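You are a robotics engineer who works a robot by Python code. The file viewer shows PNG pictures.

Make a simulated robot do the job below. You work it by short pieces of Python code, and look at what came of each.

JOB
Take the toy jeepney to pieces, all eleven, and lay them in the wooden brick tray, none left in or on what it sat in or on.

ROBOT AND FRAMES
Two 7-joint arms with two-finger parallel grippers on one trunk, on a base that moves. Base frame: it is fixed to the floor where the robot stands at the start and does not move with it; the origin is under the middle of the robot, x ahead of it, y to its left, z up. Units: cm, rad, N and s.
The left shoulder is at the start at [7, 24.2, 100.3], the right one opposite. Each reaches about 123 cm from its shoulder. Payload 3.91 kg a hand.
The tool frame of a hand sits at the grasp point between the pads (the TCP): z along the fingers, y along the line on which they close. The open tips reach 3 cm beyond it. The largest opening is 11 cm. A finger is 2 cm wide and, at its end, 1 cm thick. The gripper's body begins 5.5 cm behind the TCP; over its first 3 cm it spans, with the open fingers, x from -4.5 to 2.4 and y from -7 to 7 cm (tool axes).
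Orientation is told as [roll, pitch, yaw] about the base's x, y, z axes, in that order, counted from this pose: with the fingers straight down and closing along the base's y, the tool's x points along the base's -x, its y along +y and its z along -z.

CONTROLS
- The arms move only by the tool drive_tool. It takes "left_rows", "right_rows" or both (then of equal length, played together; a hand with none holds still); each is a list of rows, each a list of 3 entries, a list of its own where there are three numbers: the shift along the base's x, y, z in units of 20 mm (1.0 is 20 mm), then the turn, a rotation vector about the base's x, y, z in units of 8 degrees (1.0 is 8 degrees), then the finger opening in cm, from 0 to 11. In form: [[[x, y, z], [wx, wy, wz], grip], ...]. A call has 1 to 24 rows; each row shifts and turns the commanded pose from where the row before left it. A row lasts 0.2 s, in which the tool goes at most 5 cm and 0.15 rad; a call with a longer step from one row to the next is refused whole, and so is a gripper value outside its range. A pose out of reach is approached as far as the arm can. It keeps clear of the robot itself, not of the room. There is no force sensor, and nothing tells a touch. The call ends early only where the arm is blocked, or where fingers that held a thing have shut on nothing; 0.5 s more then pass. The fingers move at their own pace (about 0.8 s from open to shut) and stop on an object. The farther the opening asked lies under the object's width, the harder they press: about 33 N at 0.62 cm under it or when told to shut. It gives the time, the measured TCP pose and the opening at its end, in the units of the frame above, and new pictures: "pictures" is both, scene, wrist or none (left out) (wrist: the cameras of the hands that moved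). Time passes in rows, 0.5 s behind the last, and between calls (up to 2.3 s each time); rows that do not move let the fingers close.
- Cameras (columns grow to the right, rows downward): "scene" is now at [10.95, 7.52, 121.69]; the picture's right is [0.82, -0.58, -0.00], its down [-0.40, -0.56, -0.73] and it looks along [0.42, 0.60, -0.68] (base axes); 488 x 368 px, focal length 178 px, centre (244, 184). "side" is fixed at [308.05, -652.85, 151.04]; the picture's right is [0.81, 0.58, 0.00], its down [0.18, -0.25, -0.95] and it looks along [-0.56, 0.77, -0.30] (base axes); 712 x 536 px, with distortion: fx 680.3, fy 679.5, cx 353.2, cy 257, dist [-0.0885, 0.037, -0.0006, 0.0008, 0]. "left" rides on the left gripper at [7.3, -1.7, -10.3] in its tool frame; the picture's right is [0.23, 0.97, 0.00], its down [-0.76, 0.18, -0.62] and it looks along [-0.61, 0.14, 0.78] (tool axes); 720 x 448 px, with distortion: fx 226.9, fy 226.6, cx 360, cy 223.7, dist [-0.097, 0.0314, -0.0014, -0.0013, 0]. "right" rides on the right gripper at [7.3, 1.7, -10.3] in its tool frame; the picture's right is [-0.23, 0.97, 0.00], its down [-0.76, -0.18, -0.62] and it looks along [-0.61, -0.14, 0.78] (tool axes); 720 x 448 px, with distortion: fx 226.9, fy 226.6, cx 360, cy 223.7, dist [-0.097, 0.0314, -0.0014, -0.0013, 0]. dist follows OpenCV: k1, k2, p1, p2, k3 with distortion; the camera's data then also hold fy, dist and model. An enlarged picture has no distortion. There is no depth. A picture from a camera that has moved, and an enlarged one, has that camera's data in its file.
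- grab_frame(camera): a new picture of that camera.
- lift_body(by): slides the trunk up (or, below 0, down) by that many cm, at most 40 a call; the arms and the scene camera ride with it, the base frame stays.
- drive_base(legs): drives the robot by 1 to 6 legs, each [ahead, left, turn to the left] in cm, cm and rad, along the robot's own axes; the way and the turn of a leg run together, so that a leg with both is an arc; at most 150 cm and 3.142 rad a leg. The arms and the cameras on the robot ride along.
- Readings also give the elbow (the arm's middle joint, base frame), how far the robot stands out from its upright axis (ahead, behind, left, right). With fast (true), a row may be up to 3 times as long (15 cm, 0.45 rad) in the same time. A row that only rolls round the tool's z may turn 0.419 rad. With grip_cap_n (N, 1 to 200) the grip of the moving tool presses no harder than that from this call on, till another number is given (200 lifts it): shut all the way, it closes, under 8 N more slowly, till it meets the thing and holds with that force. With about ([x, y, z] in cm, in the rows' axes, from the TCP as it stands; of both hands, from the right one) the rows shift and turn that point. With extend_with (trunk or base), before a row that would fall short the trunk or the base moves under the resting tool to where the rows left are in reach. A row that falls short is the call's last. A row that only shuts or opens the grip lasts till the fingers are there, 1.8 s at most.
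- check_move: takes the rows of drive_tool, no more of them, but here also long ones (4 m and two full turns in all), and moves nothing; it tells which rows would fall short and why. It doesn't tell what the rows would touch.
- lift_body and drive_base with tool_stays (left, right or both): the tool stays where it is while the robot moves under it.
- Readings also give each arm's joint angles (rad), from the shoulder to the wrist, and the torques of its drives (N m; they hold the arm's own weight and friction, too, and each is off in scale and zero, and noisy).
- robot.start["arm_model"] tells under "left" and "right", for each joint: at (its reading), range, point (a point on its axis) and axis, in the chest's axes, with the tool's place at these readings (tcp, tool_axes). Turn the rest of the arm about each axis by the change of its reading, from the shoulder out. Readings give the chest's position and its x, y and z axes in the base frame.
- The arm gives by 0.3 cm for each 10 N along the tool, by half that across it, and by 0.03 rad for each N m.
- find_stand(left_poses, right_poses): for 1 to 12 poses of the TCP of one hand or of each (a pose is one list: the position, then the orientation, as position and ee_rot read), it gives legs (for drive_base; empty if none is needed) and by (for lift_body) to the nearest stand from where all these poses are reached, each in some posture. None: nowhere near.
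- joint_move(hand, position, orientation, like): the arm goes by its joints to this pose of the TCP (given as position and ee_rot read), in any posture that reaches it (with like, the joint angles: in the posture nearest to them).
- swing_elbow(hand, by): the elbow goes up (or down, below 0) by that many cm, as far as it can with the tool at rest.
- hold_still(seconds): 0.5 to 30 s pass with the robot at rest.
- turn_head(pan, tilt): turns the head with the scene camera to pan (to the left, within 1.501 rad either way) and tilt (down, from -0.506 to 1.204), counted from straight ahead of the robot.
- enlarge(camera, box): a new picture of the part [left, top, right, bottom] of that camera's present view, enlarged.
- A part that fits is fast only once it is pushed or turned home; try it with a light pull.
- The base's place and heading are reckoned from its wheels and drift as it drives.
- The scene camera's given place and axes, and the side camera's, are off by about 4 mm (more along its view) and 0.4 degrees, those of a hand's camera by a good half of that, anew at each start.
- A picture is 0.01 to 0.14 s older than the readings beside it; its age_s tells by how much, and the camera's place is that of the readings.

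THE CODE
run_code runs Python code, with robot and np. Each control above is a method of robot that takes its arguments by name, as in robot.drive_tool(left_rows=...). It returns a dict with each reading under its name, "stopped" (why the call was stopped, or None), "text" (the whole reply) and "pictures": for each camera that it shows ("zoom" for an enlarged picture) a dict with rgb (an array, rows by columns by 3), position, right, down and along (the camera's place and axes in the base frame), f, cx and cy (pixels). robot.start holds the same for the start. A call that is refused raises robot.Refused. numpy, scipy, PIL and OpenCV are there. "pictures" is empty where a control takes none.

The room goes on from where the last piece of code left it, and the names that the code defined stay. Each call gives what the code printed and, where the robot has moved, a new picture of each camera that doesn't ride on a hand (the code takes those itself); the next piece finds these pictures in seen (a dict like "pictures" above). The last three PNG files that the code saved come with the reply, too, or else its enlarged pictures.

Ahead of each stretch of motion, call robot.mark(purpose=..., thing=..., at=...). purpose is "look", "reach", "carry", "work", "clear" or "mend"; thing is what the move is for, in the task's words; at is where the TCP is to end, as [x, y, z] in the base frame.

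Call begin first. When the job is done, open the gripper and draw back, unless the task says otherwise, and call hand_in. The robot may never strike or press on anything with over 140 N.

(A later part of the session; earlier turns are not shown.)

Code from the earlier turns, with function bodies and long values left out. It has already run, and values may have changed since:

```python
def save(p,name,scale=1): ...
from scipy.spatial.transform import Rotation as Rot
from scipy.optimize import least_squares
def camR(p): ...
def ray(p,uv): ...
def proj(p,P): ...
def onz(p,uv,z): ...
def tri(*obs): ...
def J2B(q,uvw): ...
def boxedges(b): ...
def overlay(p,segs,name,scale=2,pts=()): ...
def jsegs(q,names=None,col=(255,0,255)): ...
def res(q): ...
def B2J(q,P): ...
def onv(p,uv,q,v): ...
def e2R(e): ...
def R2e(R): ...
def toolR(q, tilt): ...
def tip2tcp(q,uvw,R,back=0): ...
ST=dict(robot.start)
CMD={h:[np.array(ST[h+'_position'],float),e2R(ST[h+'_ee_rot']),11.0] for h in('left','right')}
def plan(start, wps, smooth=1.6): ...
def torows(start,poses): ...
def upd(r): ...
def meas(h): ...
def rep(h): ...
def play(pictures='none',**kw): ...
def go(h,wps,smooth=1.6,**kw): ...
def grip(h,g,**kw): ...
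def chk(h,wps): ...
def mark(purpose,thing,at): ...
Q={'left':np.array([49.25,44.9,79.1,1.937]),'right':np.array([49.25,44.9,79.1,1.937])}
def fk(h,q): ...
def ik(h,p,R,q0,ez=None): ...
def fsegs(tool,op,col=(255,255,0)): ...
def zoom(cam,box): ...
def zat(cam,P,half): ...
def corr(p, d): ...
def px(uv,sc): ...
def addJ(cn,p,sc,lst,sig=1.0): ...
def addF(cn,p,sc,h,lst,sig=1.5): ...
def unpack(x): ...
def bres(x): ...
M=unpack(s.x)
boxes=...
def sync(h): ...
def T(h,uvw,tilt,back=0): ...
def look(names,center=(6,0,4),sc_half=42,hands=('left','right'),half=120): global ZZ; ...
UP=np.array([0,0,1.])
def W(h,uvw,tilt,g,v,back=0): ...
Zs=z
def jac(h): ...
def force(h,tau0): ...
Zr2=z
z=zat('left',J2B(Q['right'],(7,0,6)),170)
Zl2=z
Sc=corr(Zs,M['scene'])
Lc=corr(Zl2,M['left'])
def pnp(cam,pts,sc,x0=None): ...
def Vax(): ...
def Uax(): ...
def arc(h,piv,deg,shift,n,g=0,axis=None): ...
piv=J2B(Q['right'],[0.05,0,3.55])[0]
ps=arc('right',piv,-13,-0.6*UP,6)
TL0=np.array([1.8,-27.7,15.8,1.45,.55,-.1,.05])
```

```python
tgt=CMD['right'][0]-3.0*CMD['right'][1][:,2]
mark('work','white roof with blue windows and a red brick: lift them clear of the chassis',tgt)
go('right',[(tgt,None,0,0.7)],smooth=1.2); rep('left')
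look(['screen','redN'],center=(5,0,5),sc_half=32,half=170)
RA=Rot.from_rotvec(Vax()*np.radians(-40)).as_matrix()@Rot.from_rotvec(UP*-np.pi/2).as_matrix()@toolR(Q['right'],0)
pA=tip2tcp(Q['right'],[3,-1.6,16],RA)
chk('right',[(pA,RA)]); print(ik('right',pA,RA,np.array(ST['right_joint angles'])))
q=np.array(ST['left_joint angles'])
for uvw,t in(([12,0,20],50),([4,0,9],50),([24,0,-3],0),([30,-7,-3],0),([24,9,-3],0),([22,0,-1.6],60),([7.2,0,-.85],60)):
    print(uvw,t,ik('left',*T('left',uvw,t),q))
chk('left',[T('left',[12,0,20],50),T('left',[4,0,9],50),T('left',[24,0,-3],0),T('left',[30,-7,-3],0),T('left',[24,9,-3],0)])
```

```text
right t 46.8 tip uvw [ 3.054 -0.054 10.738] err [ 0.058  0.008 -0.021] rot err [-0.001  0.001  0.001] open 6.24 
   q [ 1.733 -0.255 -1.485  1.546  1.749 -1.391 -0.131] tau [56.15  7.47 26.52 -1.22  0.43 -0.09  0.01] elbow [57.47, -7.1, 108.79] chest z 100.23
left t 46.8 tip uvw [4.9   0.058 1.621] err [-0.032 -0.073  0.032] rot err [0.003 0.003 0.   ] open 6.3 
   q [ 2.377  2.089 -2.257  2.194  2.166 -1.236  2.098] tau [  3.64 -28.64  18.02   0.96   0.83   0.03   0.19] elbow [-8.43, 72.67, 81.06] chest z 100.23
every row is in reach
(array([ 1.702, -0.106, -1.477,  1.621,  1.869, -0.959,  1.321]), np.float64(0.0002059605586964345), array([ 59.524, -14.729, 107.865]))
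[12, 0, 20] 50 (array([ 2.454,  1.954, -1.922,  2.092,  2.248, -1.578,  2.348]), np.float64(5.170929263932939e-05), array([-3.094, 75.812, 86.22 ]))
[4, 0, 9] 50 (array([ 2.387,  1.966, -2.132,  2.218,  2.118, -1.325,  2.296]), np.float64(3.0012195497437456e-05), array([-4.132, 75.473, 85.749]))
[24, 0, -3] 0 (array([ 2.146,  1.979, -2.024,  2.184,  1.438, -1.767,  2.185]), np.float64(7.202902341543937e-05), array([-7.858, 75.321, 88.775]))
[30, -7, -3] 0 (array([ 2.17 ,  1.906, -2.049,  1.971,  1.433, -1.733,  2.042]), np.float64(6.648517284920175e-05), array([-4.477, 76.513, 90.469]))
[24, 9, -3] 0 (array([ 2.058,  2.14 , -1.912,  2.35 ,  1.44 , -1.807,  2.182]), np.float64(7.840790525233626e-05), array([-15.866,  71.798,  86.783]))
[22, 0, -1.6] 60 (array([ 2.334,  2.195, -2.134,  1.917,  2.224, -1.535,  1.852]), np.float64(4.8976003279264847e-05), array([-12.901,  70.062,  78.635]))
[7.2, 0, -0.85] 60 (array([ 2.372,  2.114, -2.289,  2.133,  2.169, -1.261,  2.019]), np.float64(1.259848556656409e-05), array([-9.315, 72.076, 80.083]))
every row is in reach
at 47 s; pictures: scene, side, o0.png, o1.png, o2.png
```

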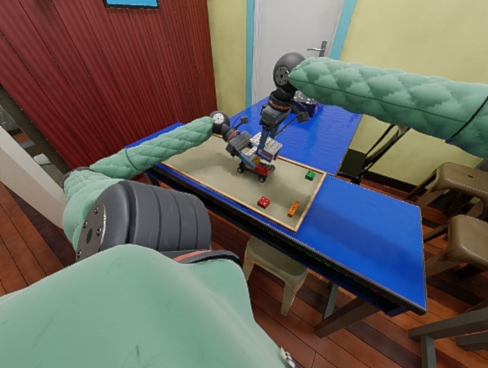

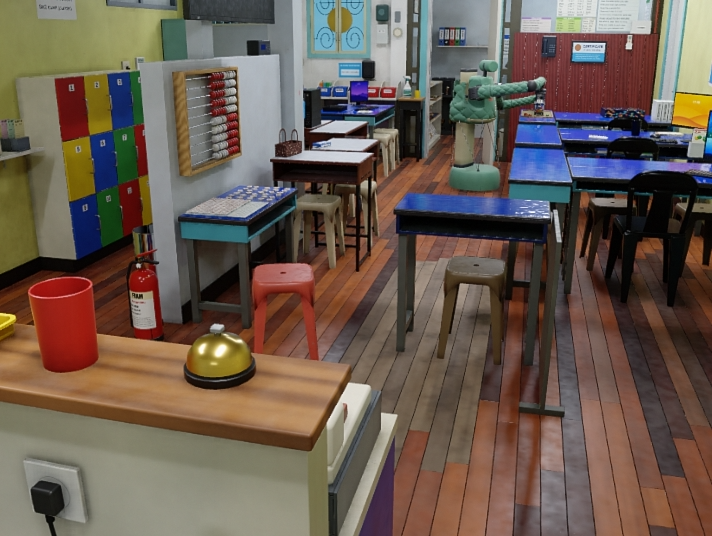

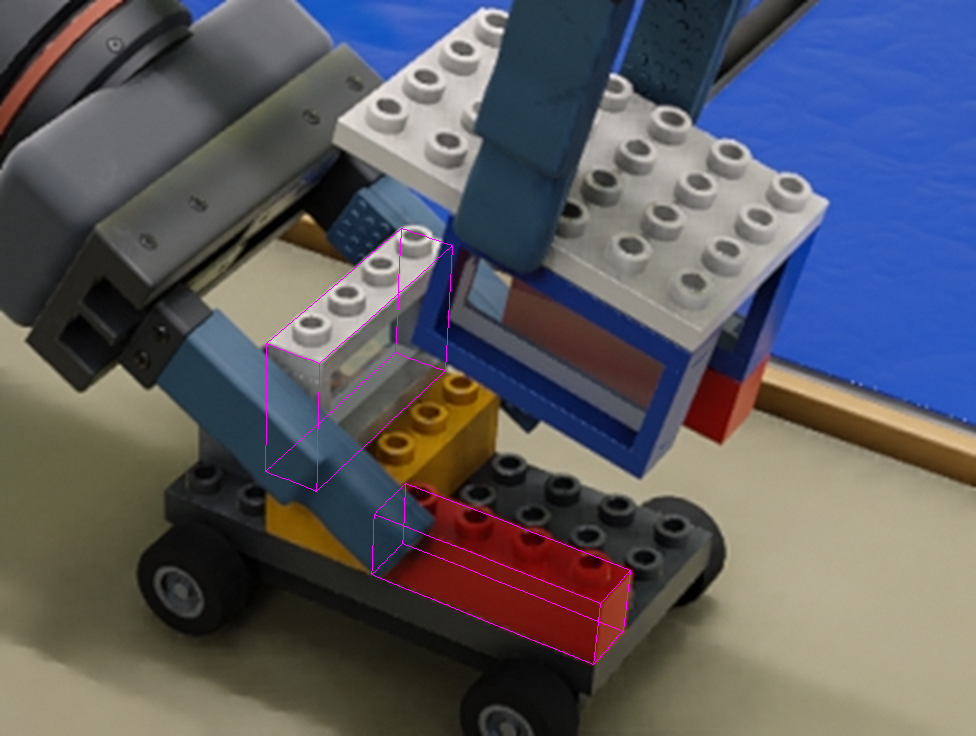

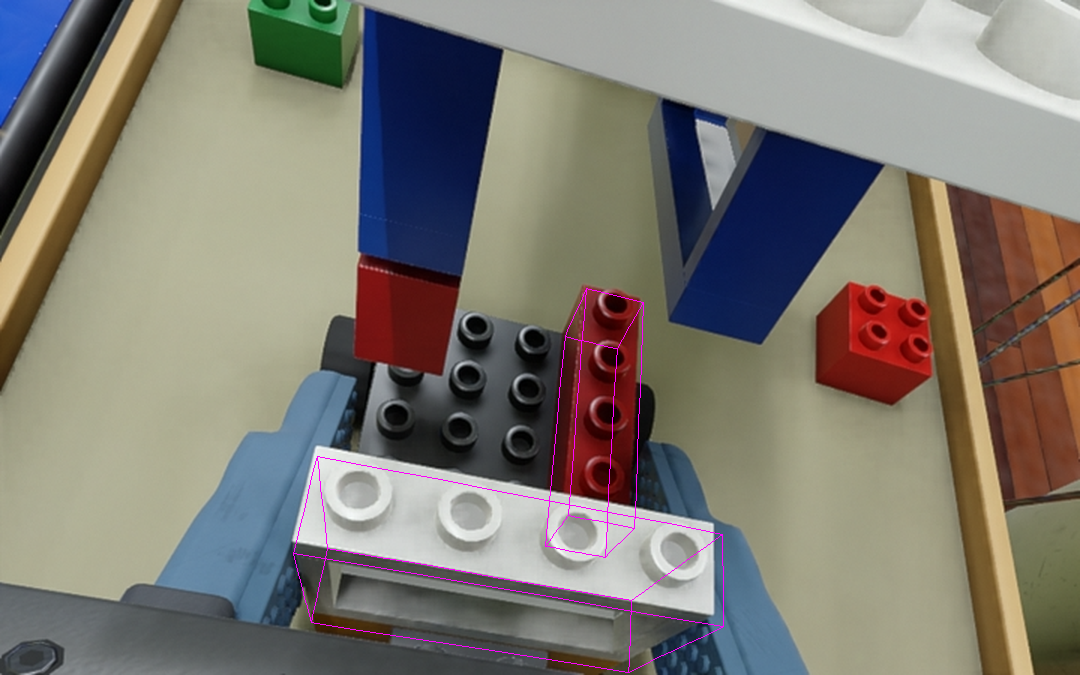

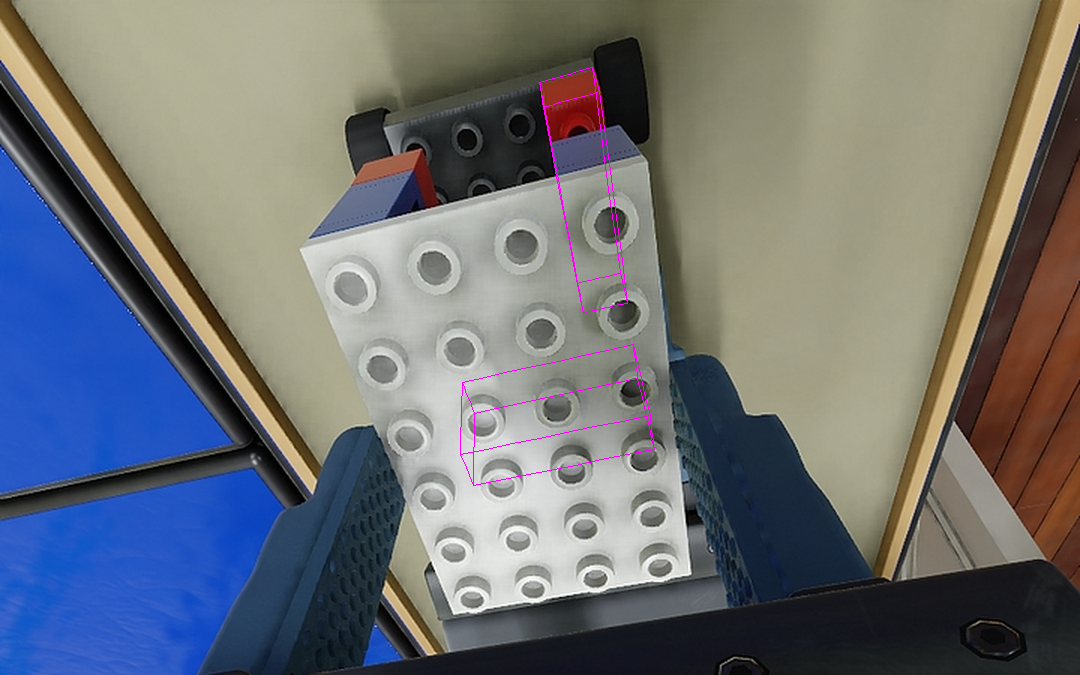

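```python
RA=Rot.from_rotvec(Vax()*np.radians(-40)).as_matrix()@Rot.from_rotvec(UP*np.pi/2).as_matrix()@toolR(Q['right'],0)
pA=tip2tcp(Q['right'],[1.5,1.6,15],RA)
print(ik('right',pA,RA,np.array(ST['right_joint angles'])))
TA=np.array([4.8,0,5.93])
def A2B(a,pose=None):
    p,R=(pA,RA) if pose is None else pose; d=(np.atleast_2d(a)-TA)*[-1,1,-1]; return p+3*R[:,2]+d@R.T
RL50=toolR(Q['left'],50)
tipRed=A2B([3.17,-1.95,0.55])[0]; print(B2J(Q['left'],tipRed))
pr=plan(CMD['right'],[(pA,RA,0,1.5)],smooth=3)
st=[CMD['left'][0],CMD['left'][1],8.2]
pl=plan(st,[W('left',[4.95,0,1.6],60,8.2,2,back=6),(tipRed-(3+4.5)*RL50[:,2],RL50,8.2,1.6)])
cs=np.array([c for n in('roof','winN','winF','redF') for e in boxedges(boxes[n]) for c in np.linspace(*e,4)])
for k in range(max(len(pr),len(pl))):
    a=pr[min(k,len(pr)-1)];b=pl[min(k,len(pl)-1)];X=A2B(cs,a[:2]);J=B2J(Q['right'],X);Lc_=(X-b[0])@b[1]
    print(k,'asm umax %.1f wmin %.1f'%(J[:,0].max(),J[:,2].min()),'left tip',B2J(Q['left'],b[0]+3*b[1][:,2])[0],'to cam %.1f'%np.linalg.norm(Lc_-[8.2,-1.9,-11.3],axis=1).min(),'to fingers %.1f'%np.hypot(np.maximum(np.abs(Lc_[:,0])-1,0),np.maximum(Lc_[:,2]-3,0)).min())
chk('right',[(pA,RA)])
```

```text
(array([ 1.508, -0.095, -1.32 ,  1.722,  1.645, -1.139, -1.715]), np.float64(0.0001853643962344331), array([ 60.121, -15.405,  98.099]))
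[[ 6.452 -0.03  12.132]]
0 asm umax 7.7 wmin 4.0 left tip [5.459 0.    1.894] to cam 7.4 to fingers 1.8
1 asm umax 7.8 wmin 4.1 left tip [ 6.853 -0.     2.699] to cam 8.7 to fingers 2.0
2 asm umax 7.9 wmin 4.4 left tip [ 8.497 -0.     3.648] to cam 10.3 to fingers 2.3
3 asm umax 7.9 wmin 4.8 left tip [ 9.768 -0.001  4.709] to cam 11.6 to fingers 2.8
4 asm umax 7.9 wmin 5.3 left tip [10.107 -0.004  6.05 ] to cam 12.2 to fingers 2.6
5 asm umax 7.8 wmin 5.8 left tip [10.07  -0.008  7.505] to cam 12.7 to fingers 2.2
6 asm umax 7.7 wmin 6.3 left tip [10.034 -0.013  8.961] to cam 13.4 to fingers 2.2
7 asm umax 7.8 wmin 6.8 left tip [ 9.999 -0.017 10.418] to cam 14.3 to fingers 2.4
8 asm umax 8.0 wmin 7.2 left tip [ 9.966 -0.021 11.876] to cam 15.4 to fingers 2.6
9 asm umax 8.1 wmin 7.6 left tip [ 9.934 -0.025 13.335] to cam 16.5 to fingers 3.1
10 asm umax 8.1 wmin 8.0 left tip [ 9.908 -0.029 14.573] to cam 17.7 to fingers 3.1
11 asm umax 8.1 wmin 8.5 left tip [ 9.899 -0.03  15.025] to cam 18.3 to fingers 3.5
12 asm umax 8.0 wmin 9.1 left tip [ 9.899 -0.03  15.025] to cam 18.3 to fingers 3.4
13 asm umax 7.9 wmin 9.5 left tip [ 9.899 -0.03  15.025] to cam 18.1 to fingers 3.4
14 asm umax 7.8 wmin 9.8 left tip [ 9.899 -0.03  15.025] to cam 17.9 to fingers 3.3
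15 asm umax 7.7 wmin 9.9 left tip [ 9.899 -0.03  15.025] to cam 17.8 to fingers 3.3
every row is in reach
at 47 s; pictures: scene, side
```

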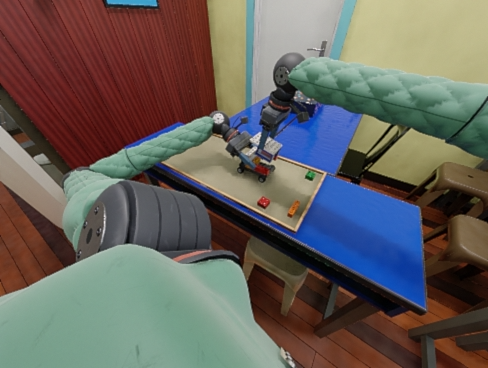

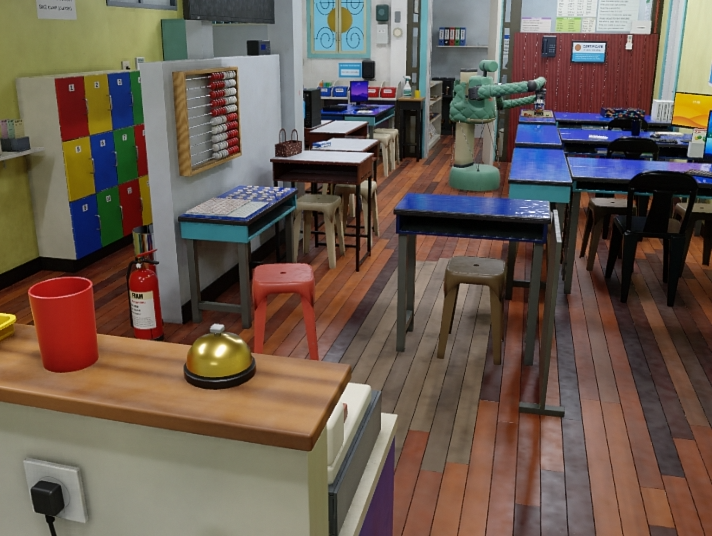

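```python
mark('clear','jeepney cabin',CMD['left'][0])
grip('left',8.2)
mark('reach','red brick hanging under the far window',tipRed-3*RL50[:,2])
play(left=pl,right=pr)
def asegs(names,pose=None,col=(255,0,255)):
    pose=pose or CMD['right'][:2]
    return [(A2B(a,pose)[0],A2B(b,pose)[0],col) for n in names for a,b in boxedges(boxes[n])]
def lookA(names,c,sc_half=36,half=130):
    global ZZ; ZZ={}
    for i,cam in enumerate(('scene','left','right')):
        z=zat(cam,c,sc_half if cam=='scene' else half); ZZ[cam]=z
        overlay(corr(z,M[cam]),asegs(names),'o%d.png'%i,2 if cam=='scene' else 1.5)
lookA(['roof','winF','redF'],A2B([3.17,-2.4,3])[0])
```

```text
left t 47.5 tip uvw [ 5.016 -0.001  1.546] err [-0.012  0.057 -0.038] rot err [ 0.004  0.006 -0.001] open 8.24 
   q [ 2.377  2.089 -2.257  2.192  2.168 -1.236  2.1  ] tau [  3.24 -28.7   17.23   2.25   0.88   0.06   0.08] elbow [-8.14, 73.0, 81.23] chest z 100.23
left t 51.0 tip uvw [ 9.877 -0.004 14.952] err [-0.003 -0.027 -0.071] rot err [-0.001  0.004 -0.003] open 8.24 
   q [ 2.37   1.984 -1.939  2.159  2.213 -1.487  2.307] tau [  5.38 -29.38  18.43   0.29   0.7    0.     0.13] elbow [-5.04, 75.25, 86.21] chest z 100.21
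right t 51.0 tip uvw [ 1.529  1.599 14.812] err [-0.005  0.02  -0.196] rot err [ 0.003  0.004 -0.003] open 6.24 
   q [ 1.532 -0.084 -1.328  1.751  1.649 -1.117 -1.689] tau [58.55  1.24 27.41  1.26  0.26  0.42  0.  ] elbow [60.56, -16.15, 99.13] chest z 100.21
at 51 s; pictures: scene, side, o0.png, o1.png, o2.png
```

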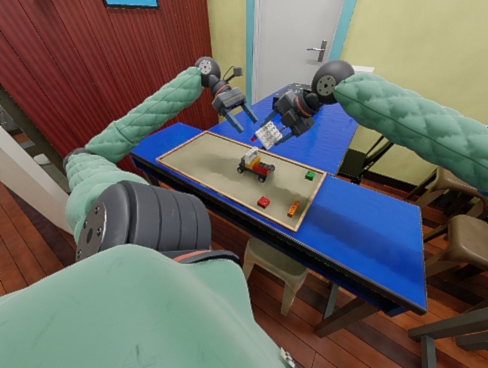

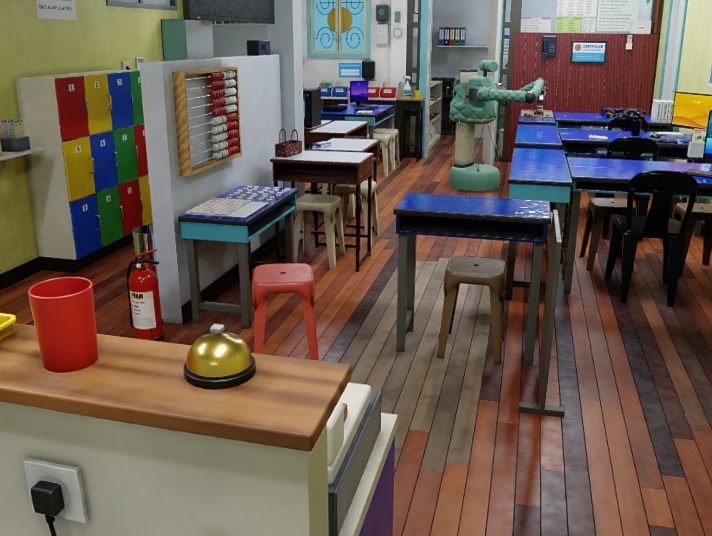

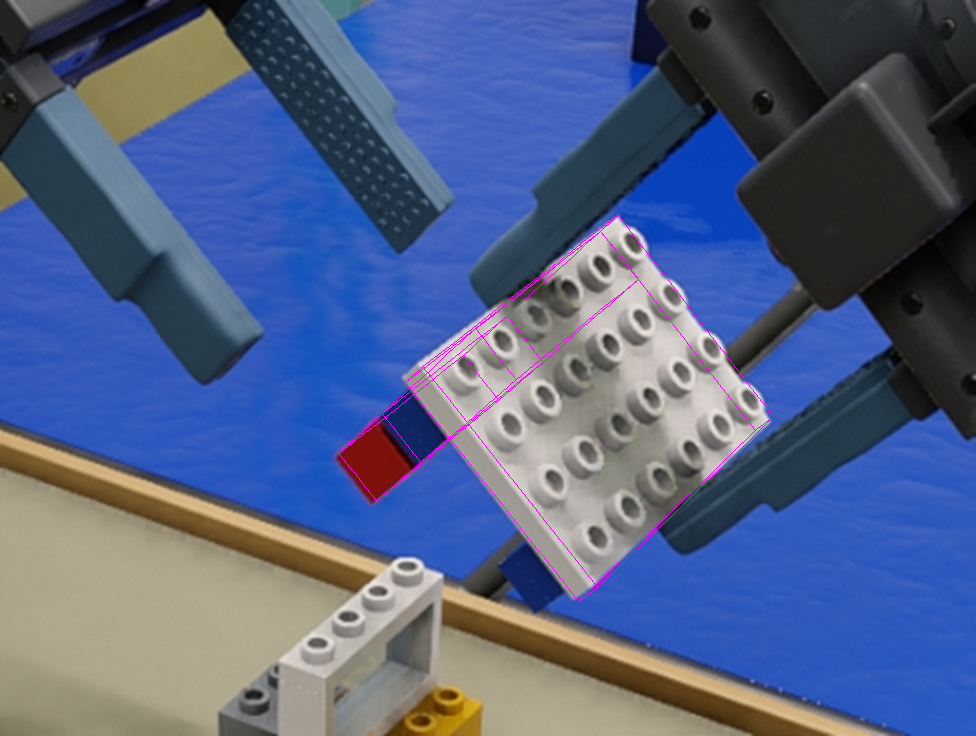

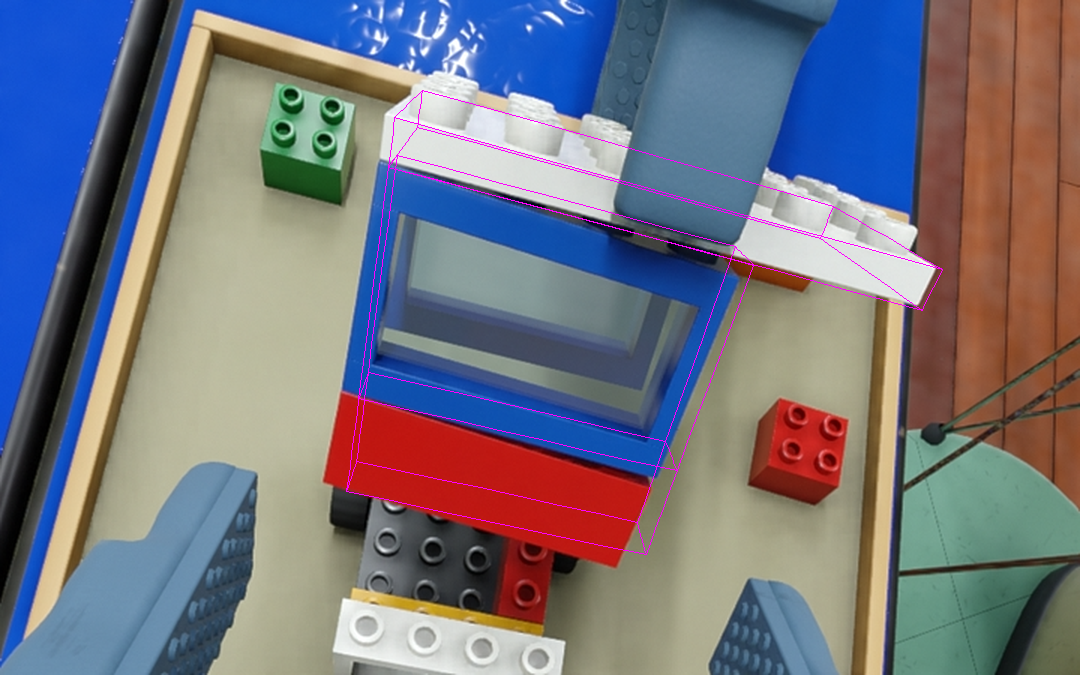

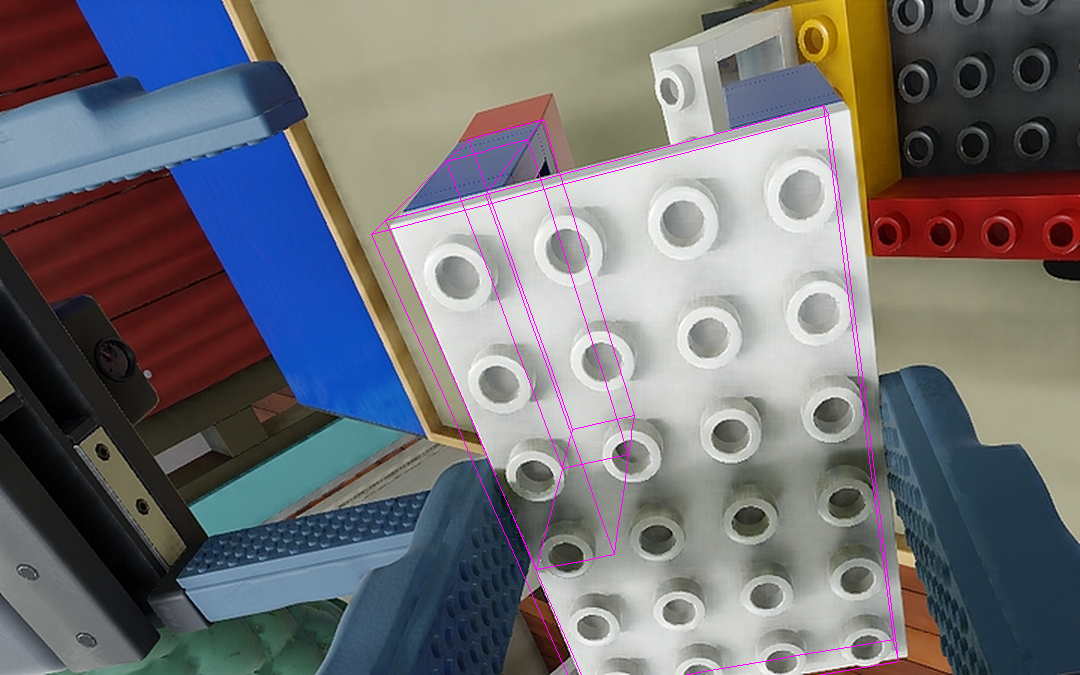

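```python
def rectfit(z,corners,sc,Wd,Ht,h='left'):
    # face corners: top-far, top-near, bottom-far, bottom-near -> centre and turn in the tool's frame (camera data -> tool, so free of reading noise)
    cam=corr(z,M[h]);Rn=camR(z)
    sg=1 if h=='left' else -1
    Rt=camR(dict(right=[.2286*sg,.9735,0],down=[-.7618,.179*sg,-.6226],along=[-.6061,.142*sg,.7826]))
    Rtool=Rn.T@Rt;ptool=np.array(z['position'])-Rtool@np.array([7.3,-1.7*sg,-10.3])
    P=np.array([[Ht/2,-Wd/2,0],[Ht/2,Wd/2,0],[-Ht/2,-Wd/2,0],[-Ht/2,Wd/2,0]]);uv=np.array([px(c,sc) for c in corners])
    def f(x): return np.r_[(proj(cam,ptool+(Rot.from_rotvec(x[3:]).apply(P)+x[:3])@Rtool.T)-uv).ravel(),x[3:5]/.03]
    s=least_squares(f,[0,0,6,0,0,0]);return s.x[:3],np.degrees(s.x[3:]),s.fun.std()
print('red',rectfit(ZZ['left'],[(342,392),(650,483),(324,482),(616,568)],1.5,6.28,1.89))
print('win',rectfit(ZZ['left'],[(380,163),(737,277),(342,390),(655,476)],1.5,6.28,3.78))
print('roof',rectfit(ZZ['left'],[(385,116),(937,265),(380,160),(918,306)],1.5,9.45,.64))
for a in([3.17,-3.13,.945],[3.17,-3.13,3.78],[4.75,-3.13,6.0]): print((A2B(a)[0]-CMD['left'][0])@CMD['left'][1])
```

```text
red (array([ 0.084, -0.42 ,  6.589]), array([-0.81 , -1.443,  3.949]), np.float64(0.729812267446638))
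win (array([ 3.052, -0.235,  6.539]), array([0.264, 0.247, 2.68 ]), np.float64(0.23093133793675316))
roof (array([5.443, 1.447, 6.359]), array([-0.844, -0.007, -0.137]), np.float64(0.5333353131477543))
[ 0.395 -0.     6.32 ]
[ 3.23 -0.    6.32]
[5.45 1.58 6.32]
at 51 s; pictures: none, as the robot has not moved
```

```python
def rel(h,tip,rz=0,base=None):
    p,R=(base or CMD[h])[:2];R2=R@Rot.from_rotvec([0,0,np.radians(rz)]).as_matrix();return p+R@np.array(tip,float)-3*R2[:,2],R2
PRE=list(CMD['left'])
g1_=rel('left',[-0.2,-0.44,7.77],3.9)
mark('reach','red brick hanging under the far window',g1_[0])
go('left',[(g1_[0]-2.2*g1_[1][:,2],g1_[1],8.2,1.2),(*g1_,8.2,0.9)])
def lookP(c,sc_half=36,half=130,cams=('scene','left','right')):
    global ZZ; ZZ={}
    for i,cam in enumerate(cams):
        z=zat(cam,c,sc_half if cam=='scene' else half); ZZ[cam]=z; save(z,'o%d.png'%i,2 if cam=='scene' else 1.5)
def tipB(h): return CMD[h][0]+3*CMD[h][1][:,2]
lookP(tipB('left')+2*CMD['left'][1][:,0])
```

```text
left t 52.7 tip uvw [ 6.293 -0.491 11.592] err [ 0.068 -0.061 -0.212] rot err [-0.002  0.007 -0.003] open 8.24 
   q [ 2.36   1.969 -2.025  2.201  2.168 -1.389  2.238] tau [  5.71 -29.44  17.88  -0.84   0.68   0.08   0.05] elbow [-4.58, 75.36, 86.54] chest z 100.18
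at 53 s; pictures: scene, side, o0.png, o1.png, o2.png
```

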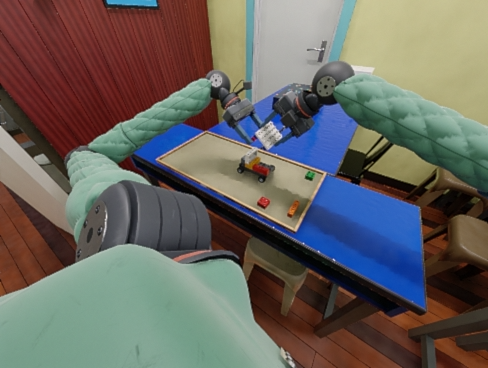

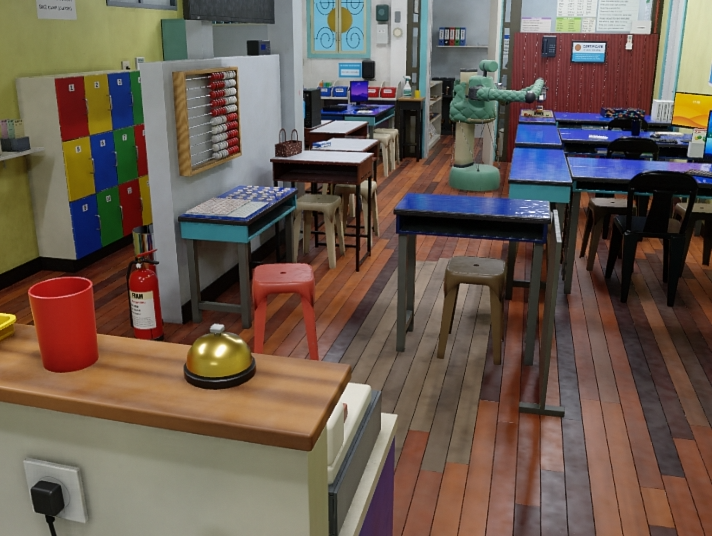

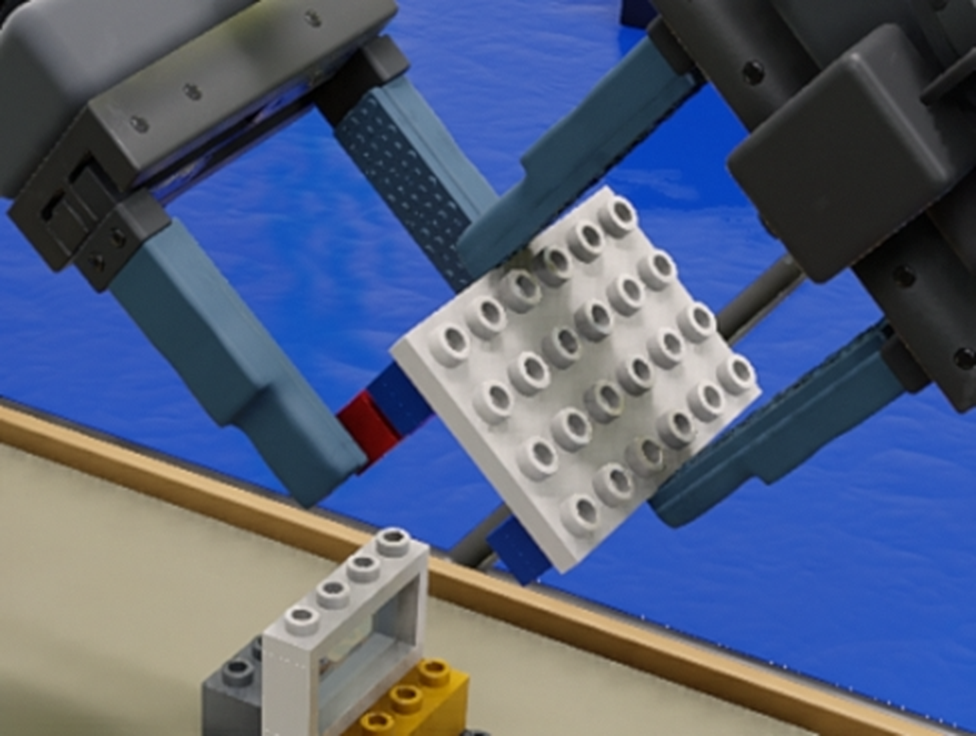

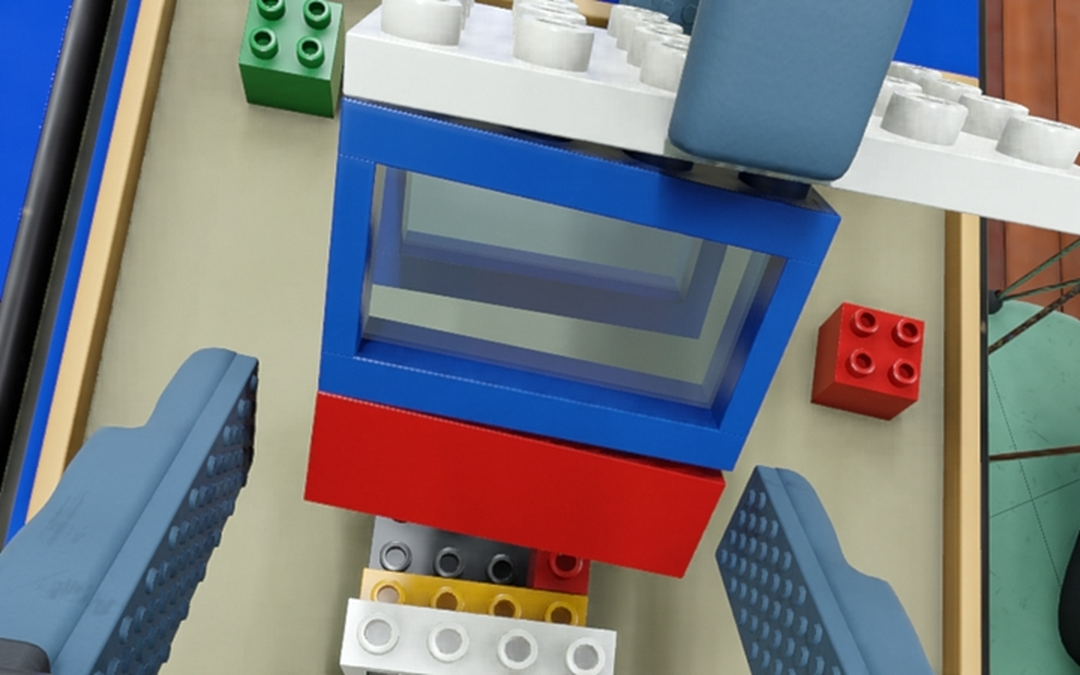

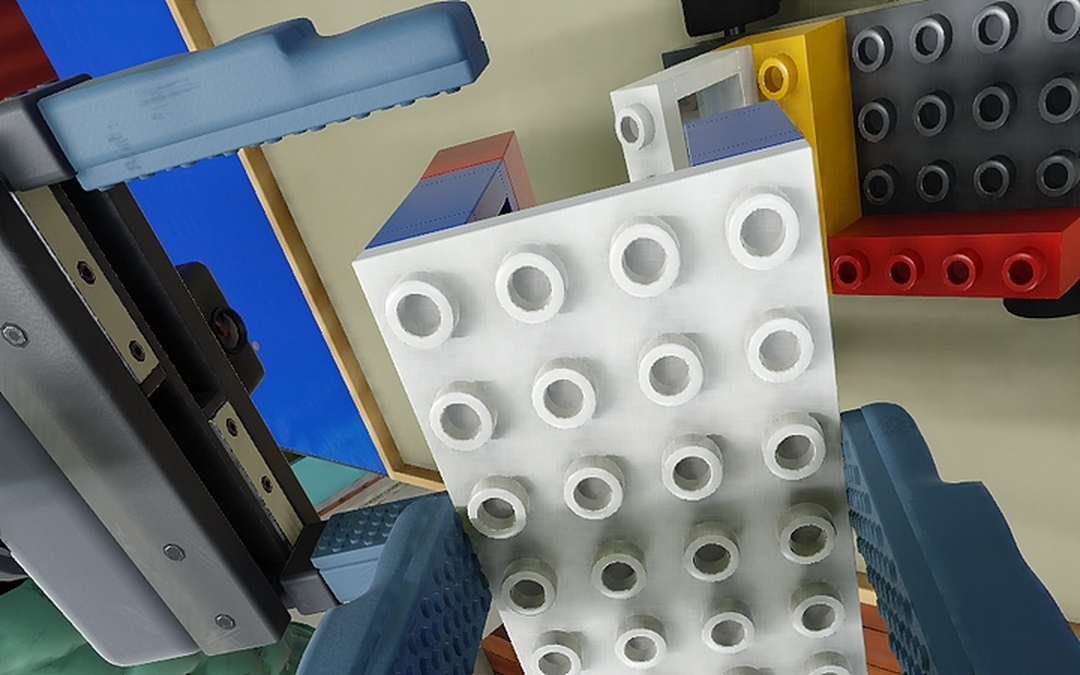

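```python
print('red',rectfit(ZZ['left'],[(317,391),(725,484),(304,499),(681,577)],1.5,6.28,1.89))
print('win',rectfit(ZZ['left'],[(342,97),(841,217),(318,389),(733,471)],1.5,6.28,3.78))
print('tips',rectfit(ZZ['left'],[(258,357),(754,464),(254,466),(715,554)],1.5,8.3,1.96))
```

```text
red (array([ 0.3  , -0.051,  1.79 ]), array([-0.187,  0.79 ,  1.048]), np.float64(0.2077988376402634))
win (array([ 3.278, -0.058,  1.729]), array([-0.631,  0.647, -1.005]), np.float64(0.24006160571038704))
tips (array([-0.033, -0.137,  3.176]), array([-0.802,  0.03 , -0.464]), np.float64(0.6233506866067274))
at 53 s; pictures: none, as the robot has not moved
```

```python
grip('left',0,grip_cap_n=25)
z=zat('left',tipB('left')+2*CMD['left'][1][:,0],130); save(z,'p0.png',1.5)
p,R=CMD['left'][:2]
ps=arc('left',p+R@np.array([1.27,0,1.72]),-28,0.05*R[:,0],7,axis=R[:,1])
mark('work','red brick: tip it off the blue window',ps[-1][0])
play(left=ps); rep('right')
lookP(tipB('left')+2*CMD['left'][1][:,0])
```

```text
left t 54.0 tip uvw [ 6.331 -0.486 11.587] err [ 0.028 -0.041 -0.212] rot err [0.002 0.002 0.003] open 6.33 
   q [ 2.356  1.969 -2.023  2.201  2.168 -1.388  2.236] tau [  5.6  -28.13  16.26  -2.67   0.31   0.27   0.22] elbow [-4.5, 75.47, 86.69] chest z 100.18
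left t 55.8 tip uvw [ 7.211 -0.588 11.955] err [ 0.077  0.043 -0.024] rot err [-0.001 -0.001  0.001] open 6.34 
   q [ 2.3    1.812 -1.916  2.265  1.897 -1.628  2.44 ] tau [  9.39 -26.7   15.62  -2.12   0.38   0.51  -0.1 ] elbow [0.78, 77.53, 92.72] chest z 100.1
right t 55.8 tip uvw [ 1.465  1.571 14.854] err [ 0.045 -0.02  -0.146] rot err [-0.001  0.003 -0.001] open 6.24 
   q [ 1.534 -0.086 -1.328  1.749  1.653 -1.121 -1.691] tau [59.9  -1.03 29.16  2.66  0.72  0.82 -0.21] elbow [60.44, -16.32, 99.42] chest z 100.1
at 56 s; pictures: scene, side, o0.png, o1.png, o2.png
```

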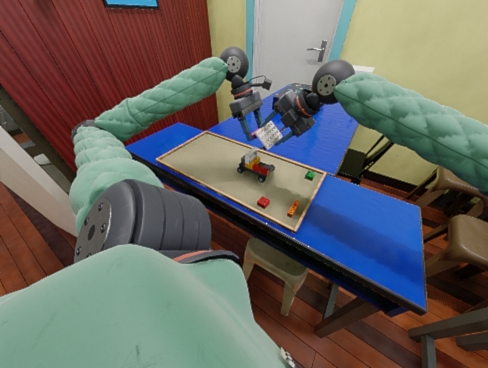

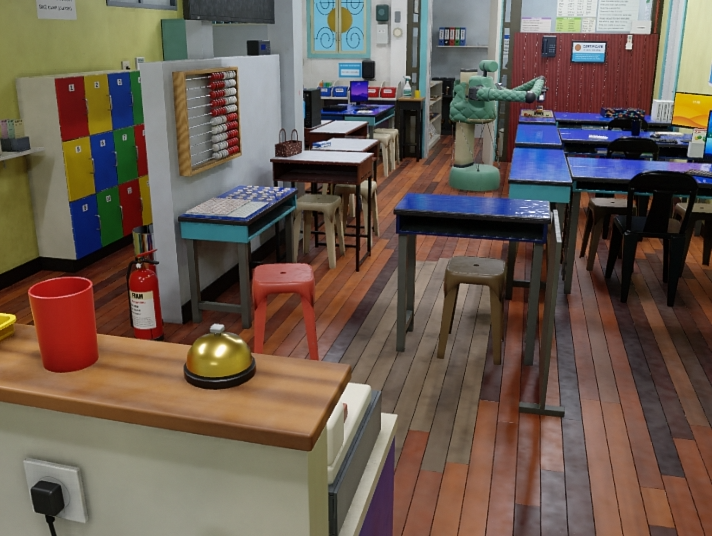

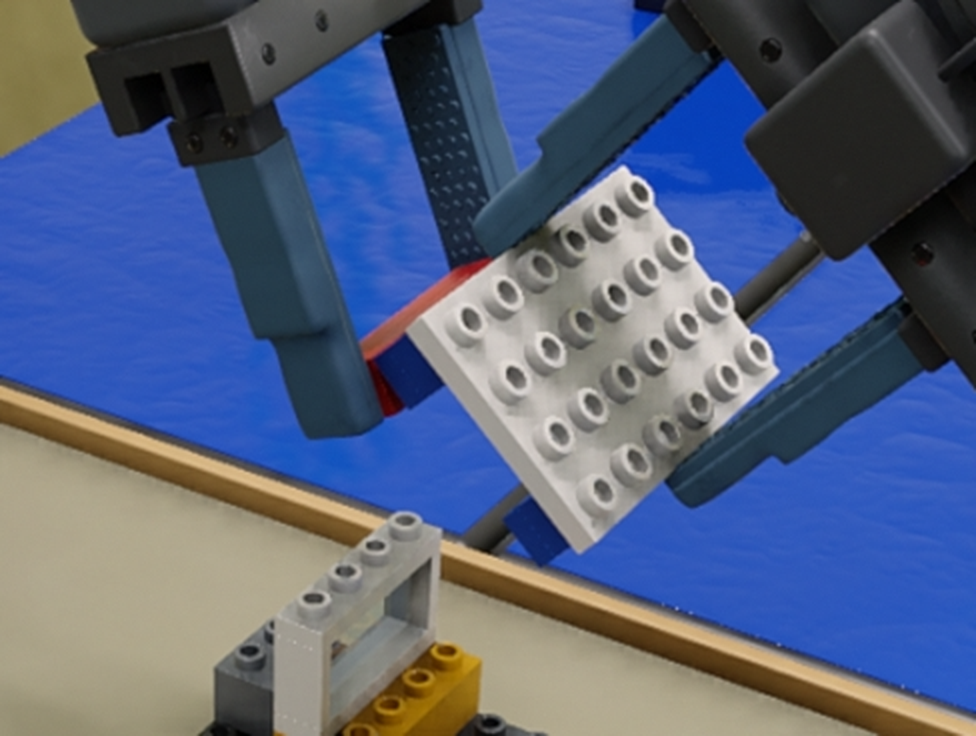

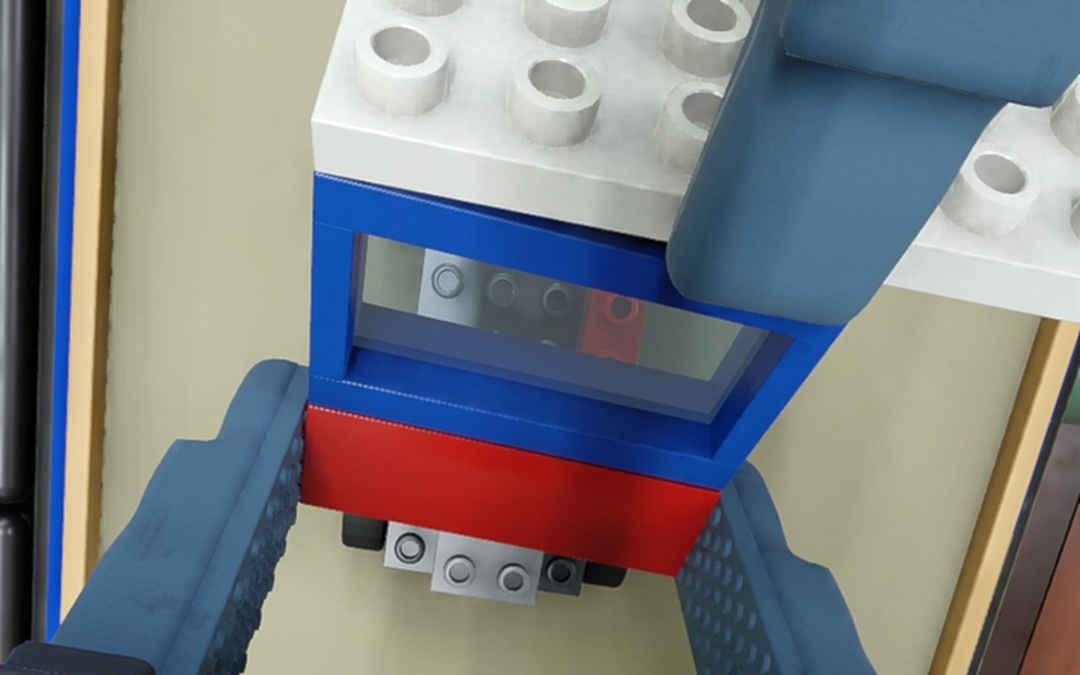

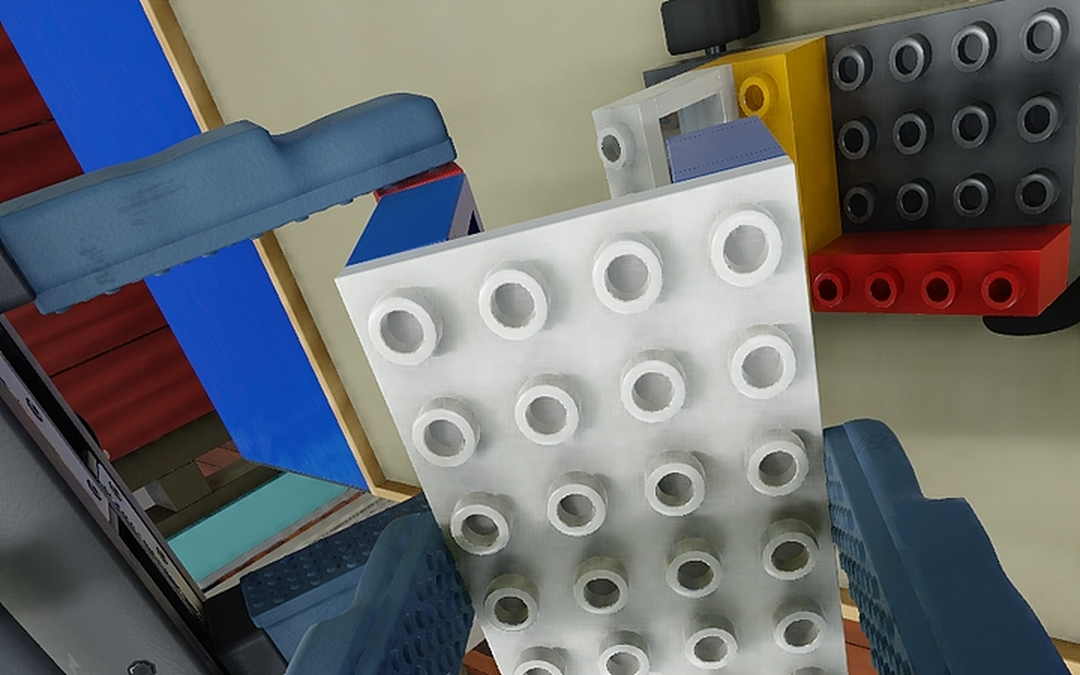

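```python
d=-(Rot.from_rotvec(R[:,1]*np.radians(-6)).apply(R[:,0]))
tgt=CMD['left'][0]+1.4*d
mark('work','red brick: draw it off the blue window',tgt)
go('left',[(tgt,None,0,0.4)],smooth=1.2)
lookP(tipB('left')+2*CMD['left'][1][:,0])
```

```text
left t 57.0 tip uvw [ 8.112 -0.634 10.872] err [ 0.074 -0.078 -0.134] rot err [ 0.001 -0.    -0.001] open 6.33 
   q [ 2.285  1.831 -1.916  2.264  1.88  -1.628  2.414] tau [  8.72 -27.42  16.84  -3.72   0.52   0.04   0.13] elbow [0.04, 77.5, 92.45] chest z 100.11
at 57 s; pictures: scene, side, o0.png, o1.png, o2.png
```

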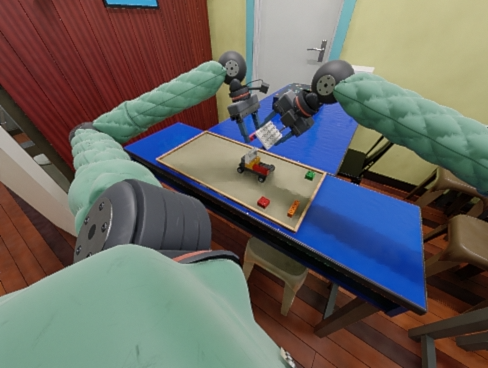

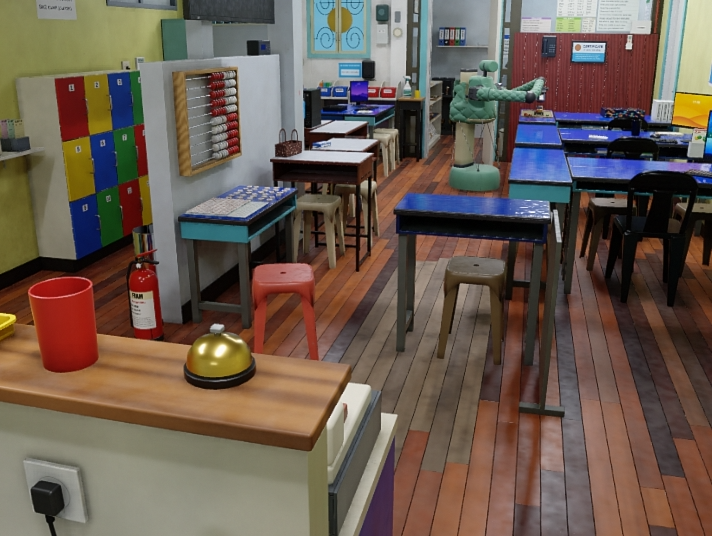

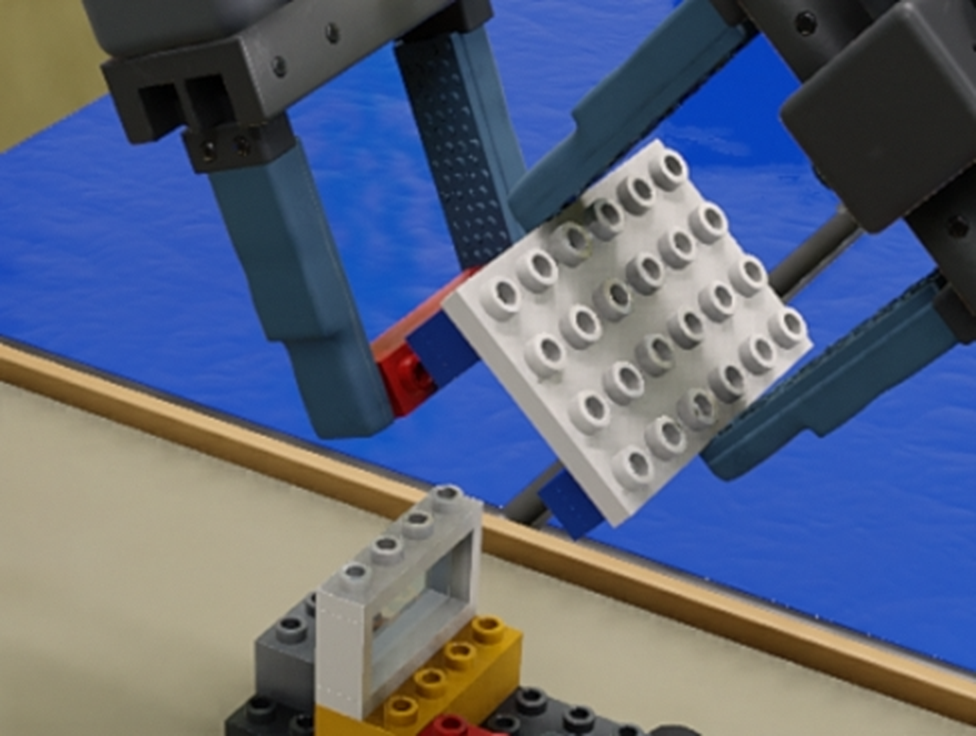

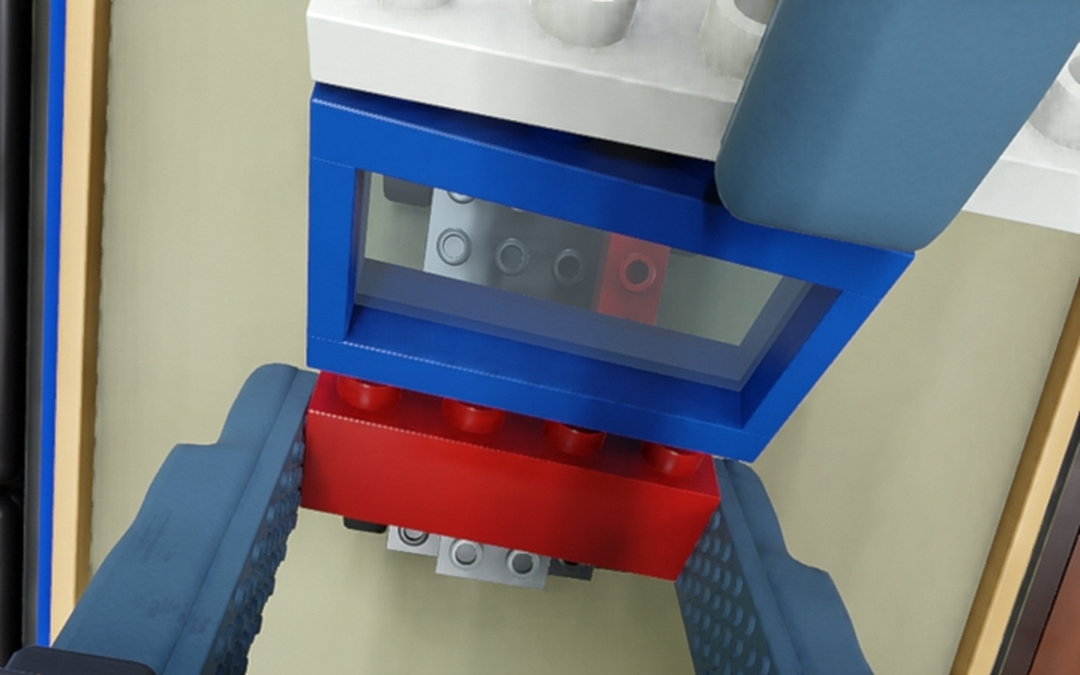

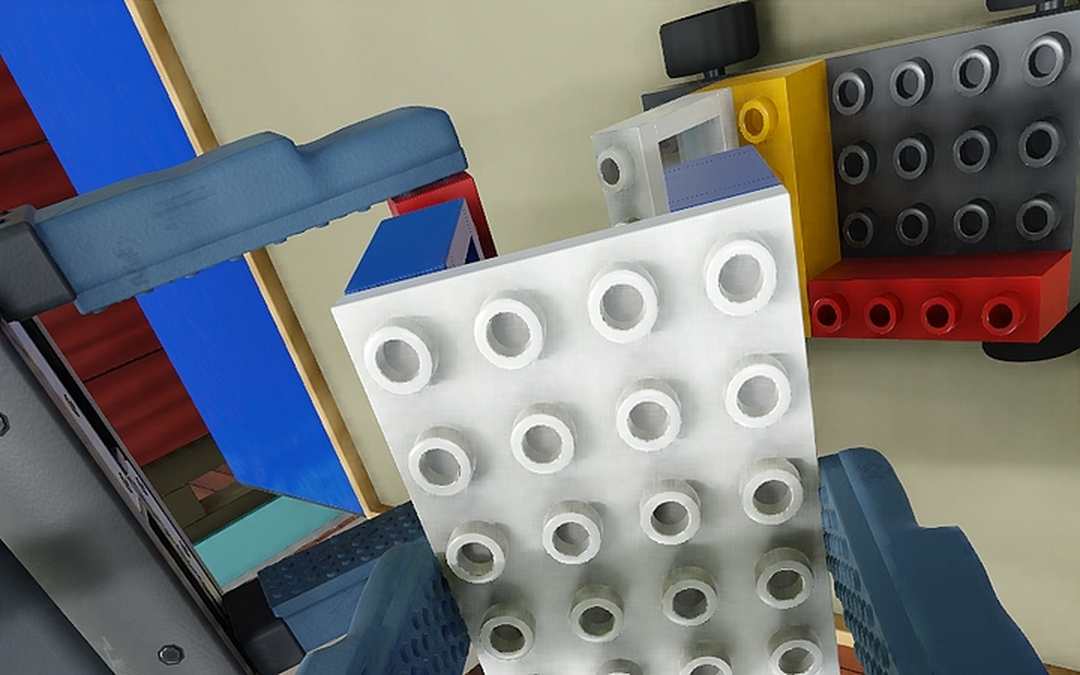

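```python
wps=[W('left',[16.5,-3.5,8.3],12,0,2.5),W('left',[23,-5.5,0.2],0,0,3),W('left',[23,-5.5,-2.85],0,0,0.8)]
mark('carry','red brick to the wooden brick tray',wps[-1][0])
r=go('left',wps)
lookP(tipB('left'),sc_half=26,cams=('scene','left'))
```

```text
left t 59.9 tip uvw [22.909 -5.517 -2.958] err [ 0.049 -0.088 -0.108] rot err [0.003 0.    0.002] open 6.33 
   q [ 2.135  1.876 -2.037  2.11   1.461 -1.714  2.208] tau [  7.86 -23.87  20.9   -0.48  -0.07  -0.37   0.17] elbow [-2.95, 76.92, 91.89] chest z 100.14
at 60 s; pictures: scene, side, o0.png, o1.png
```

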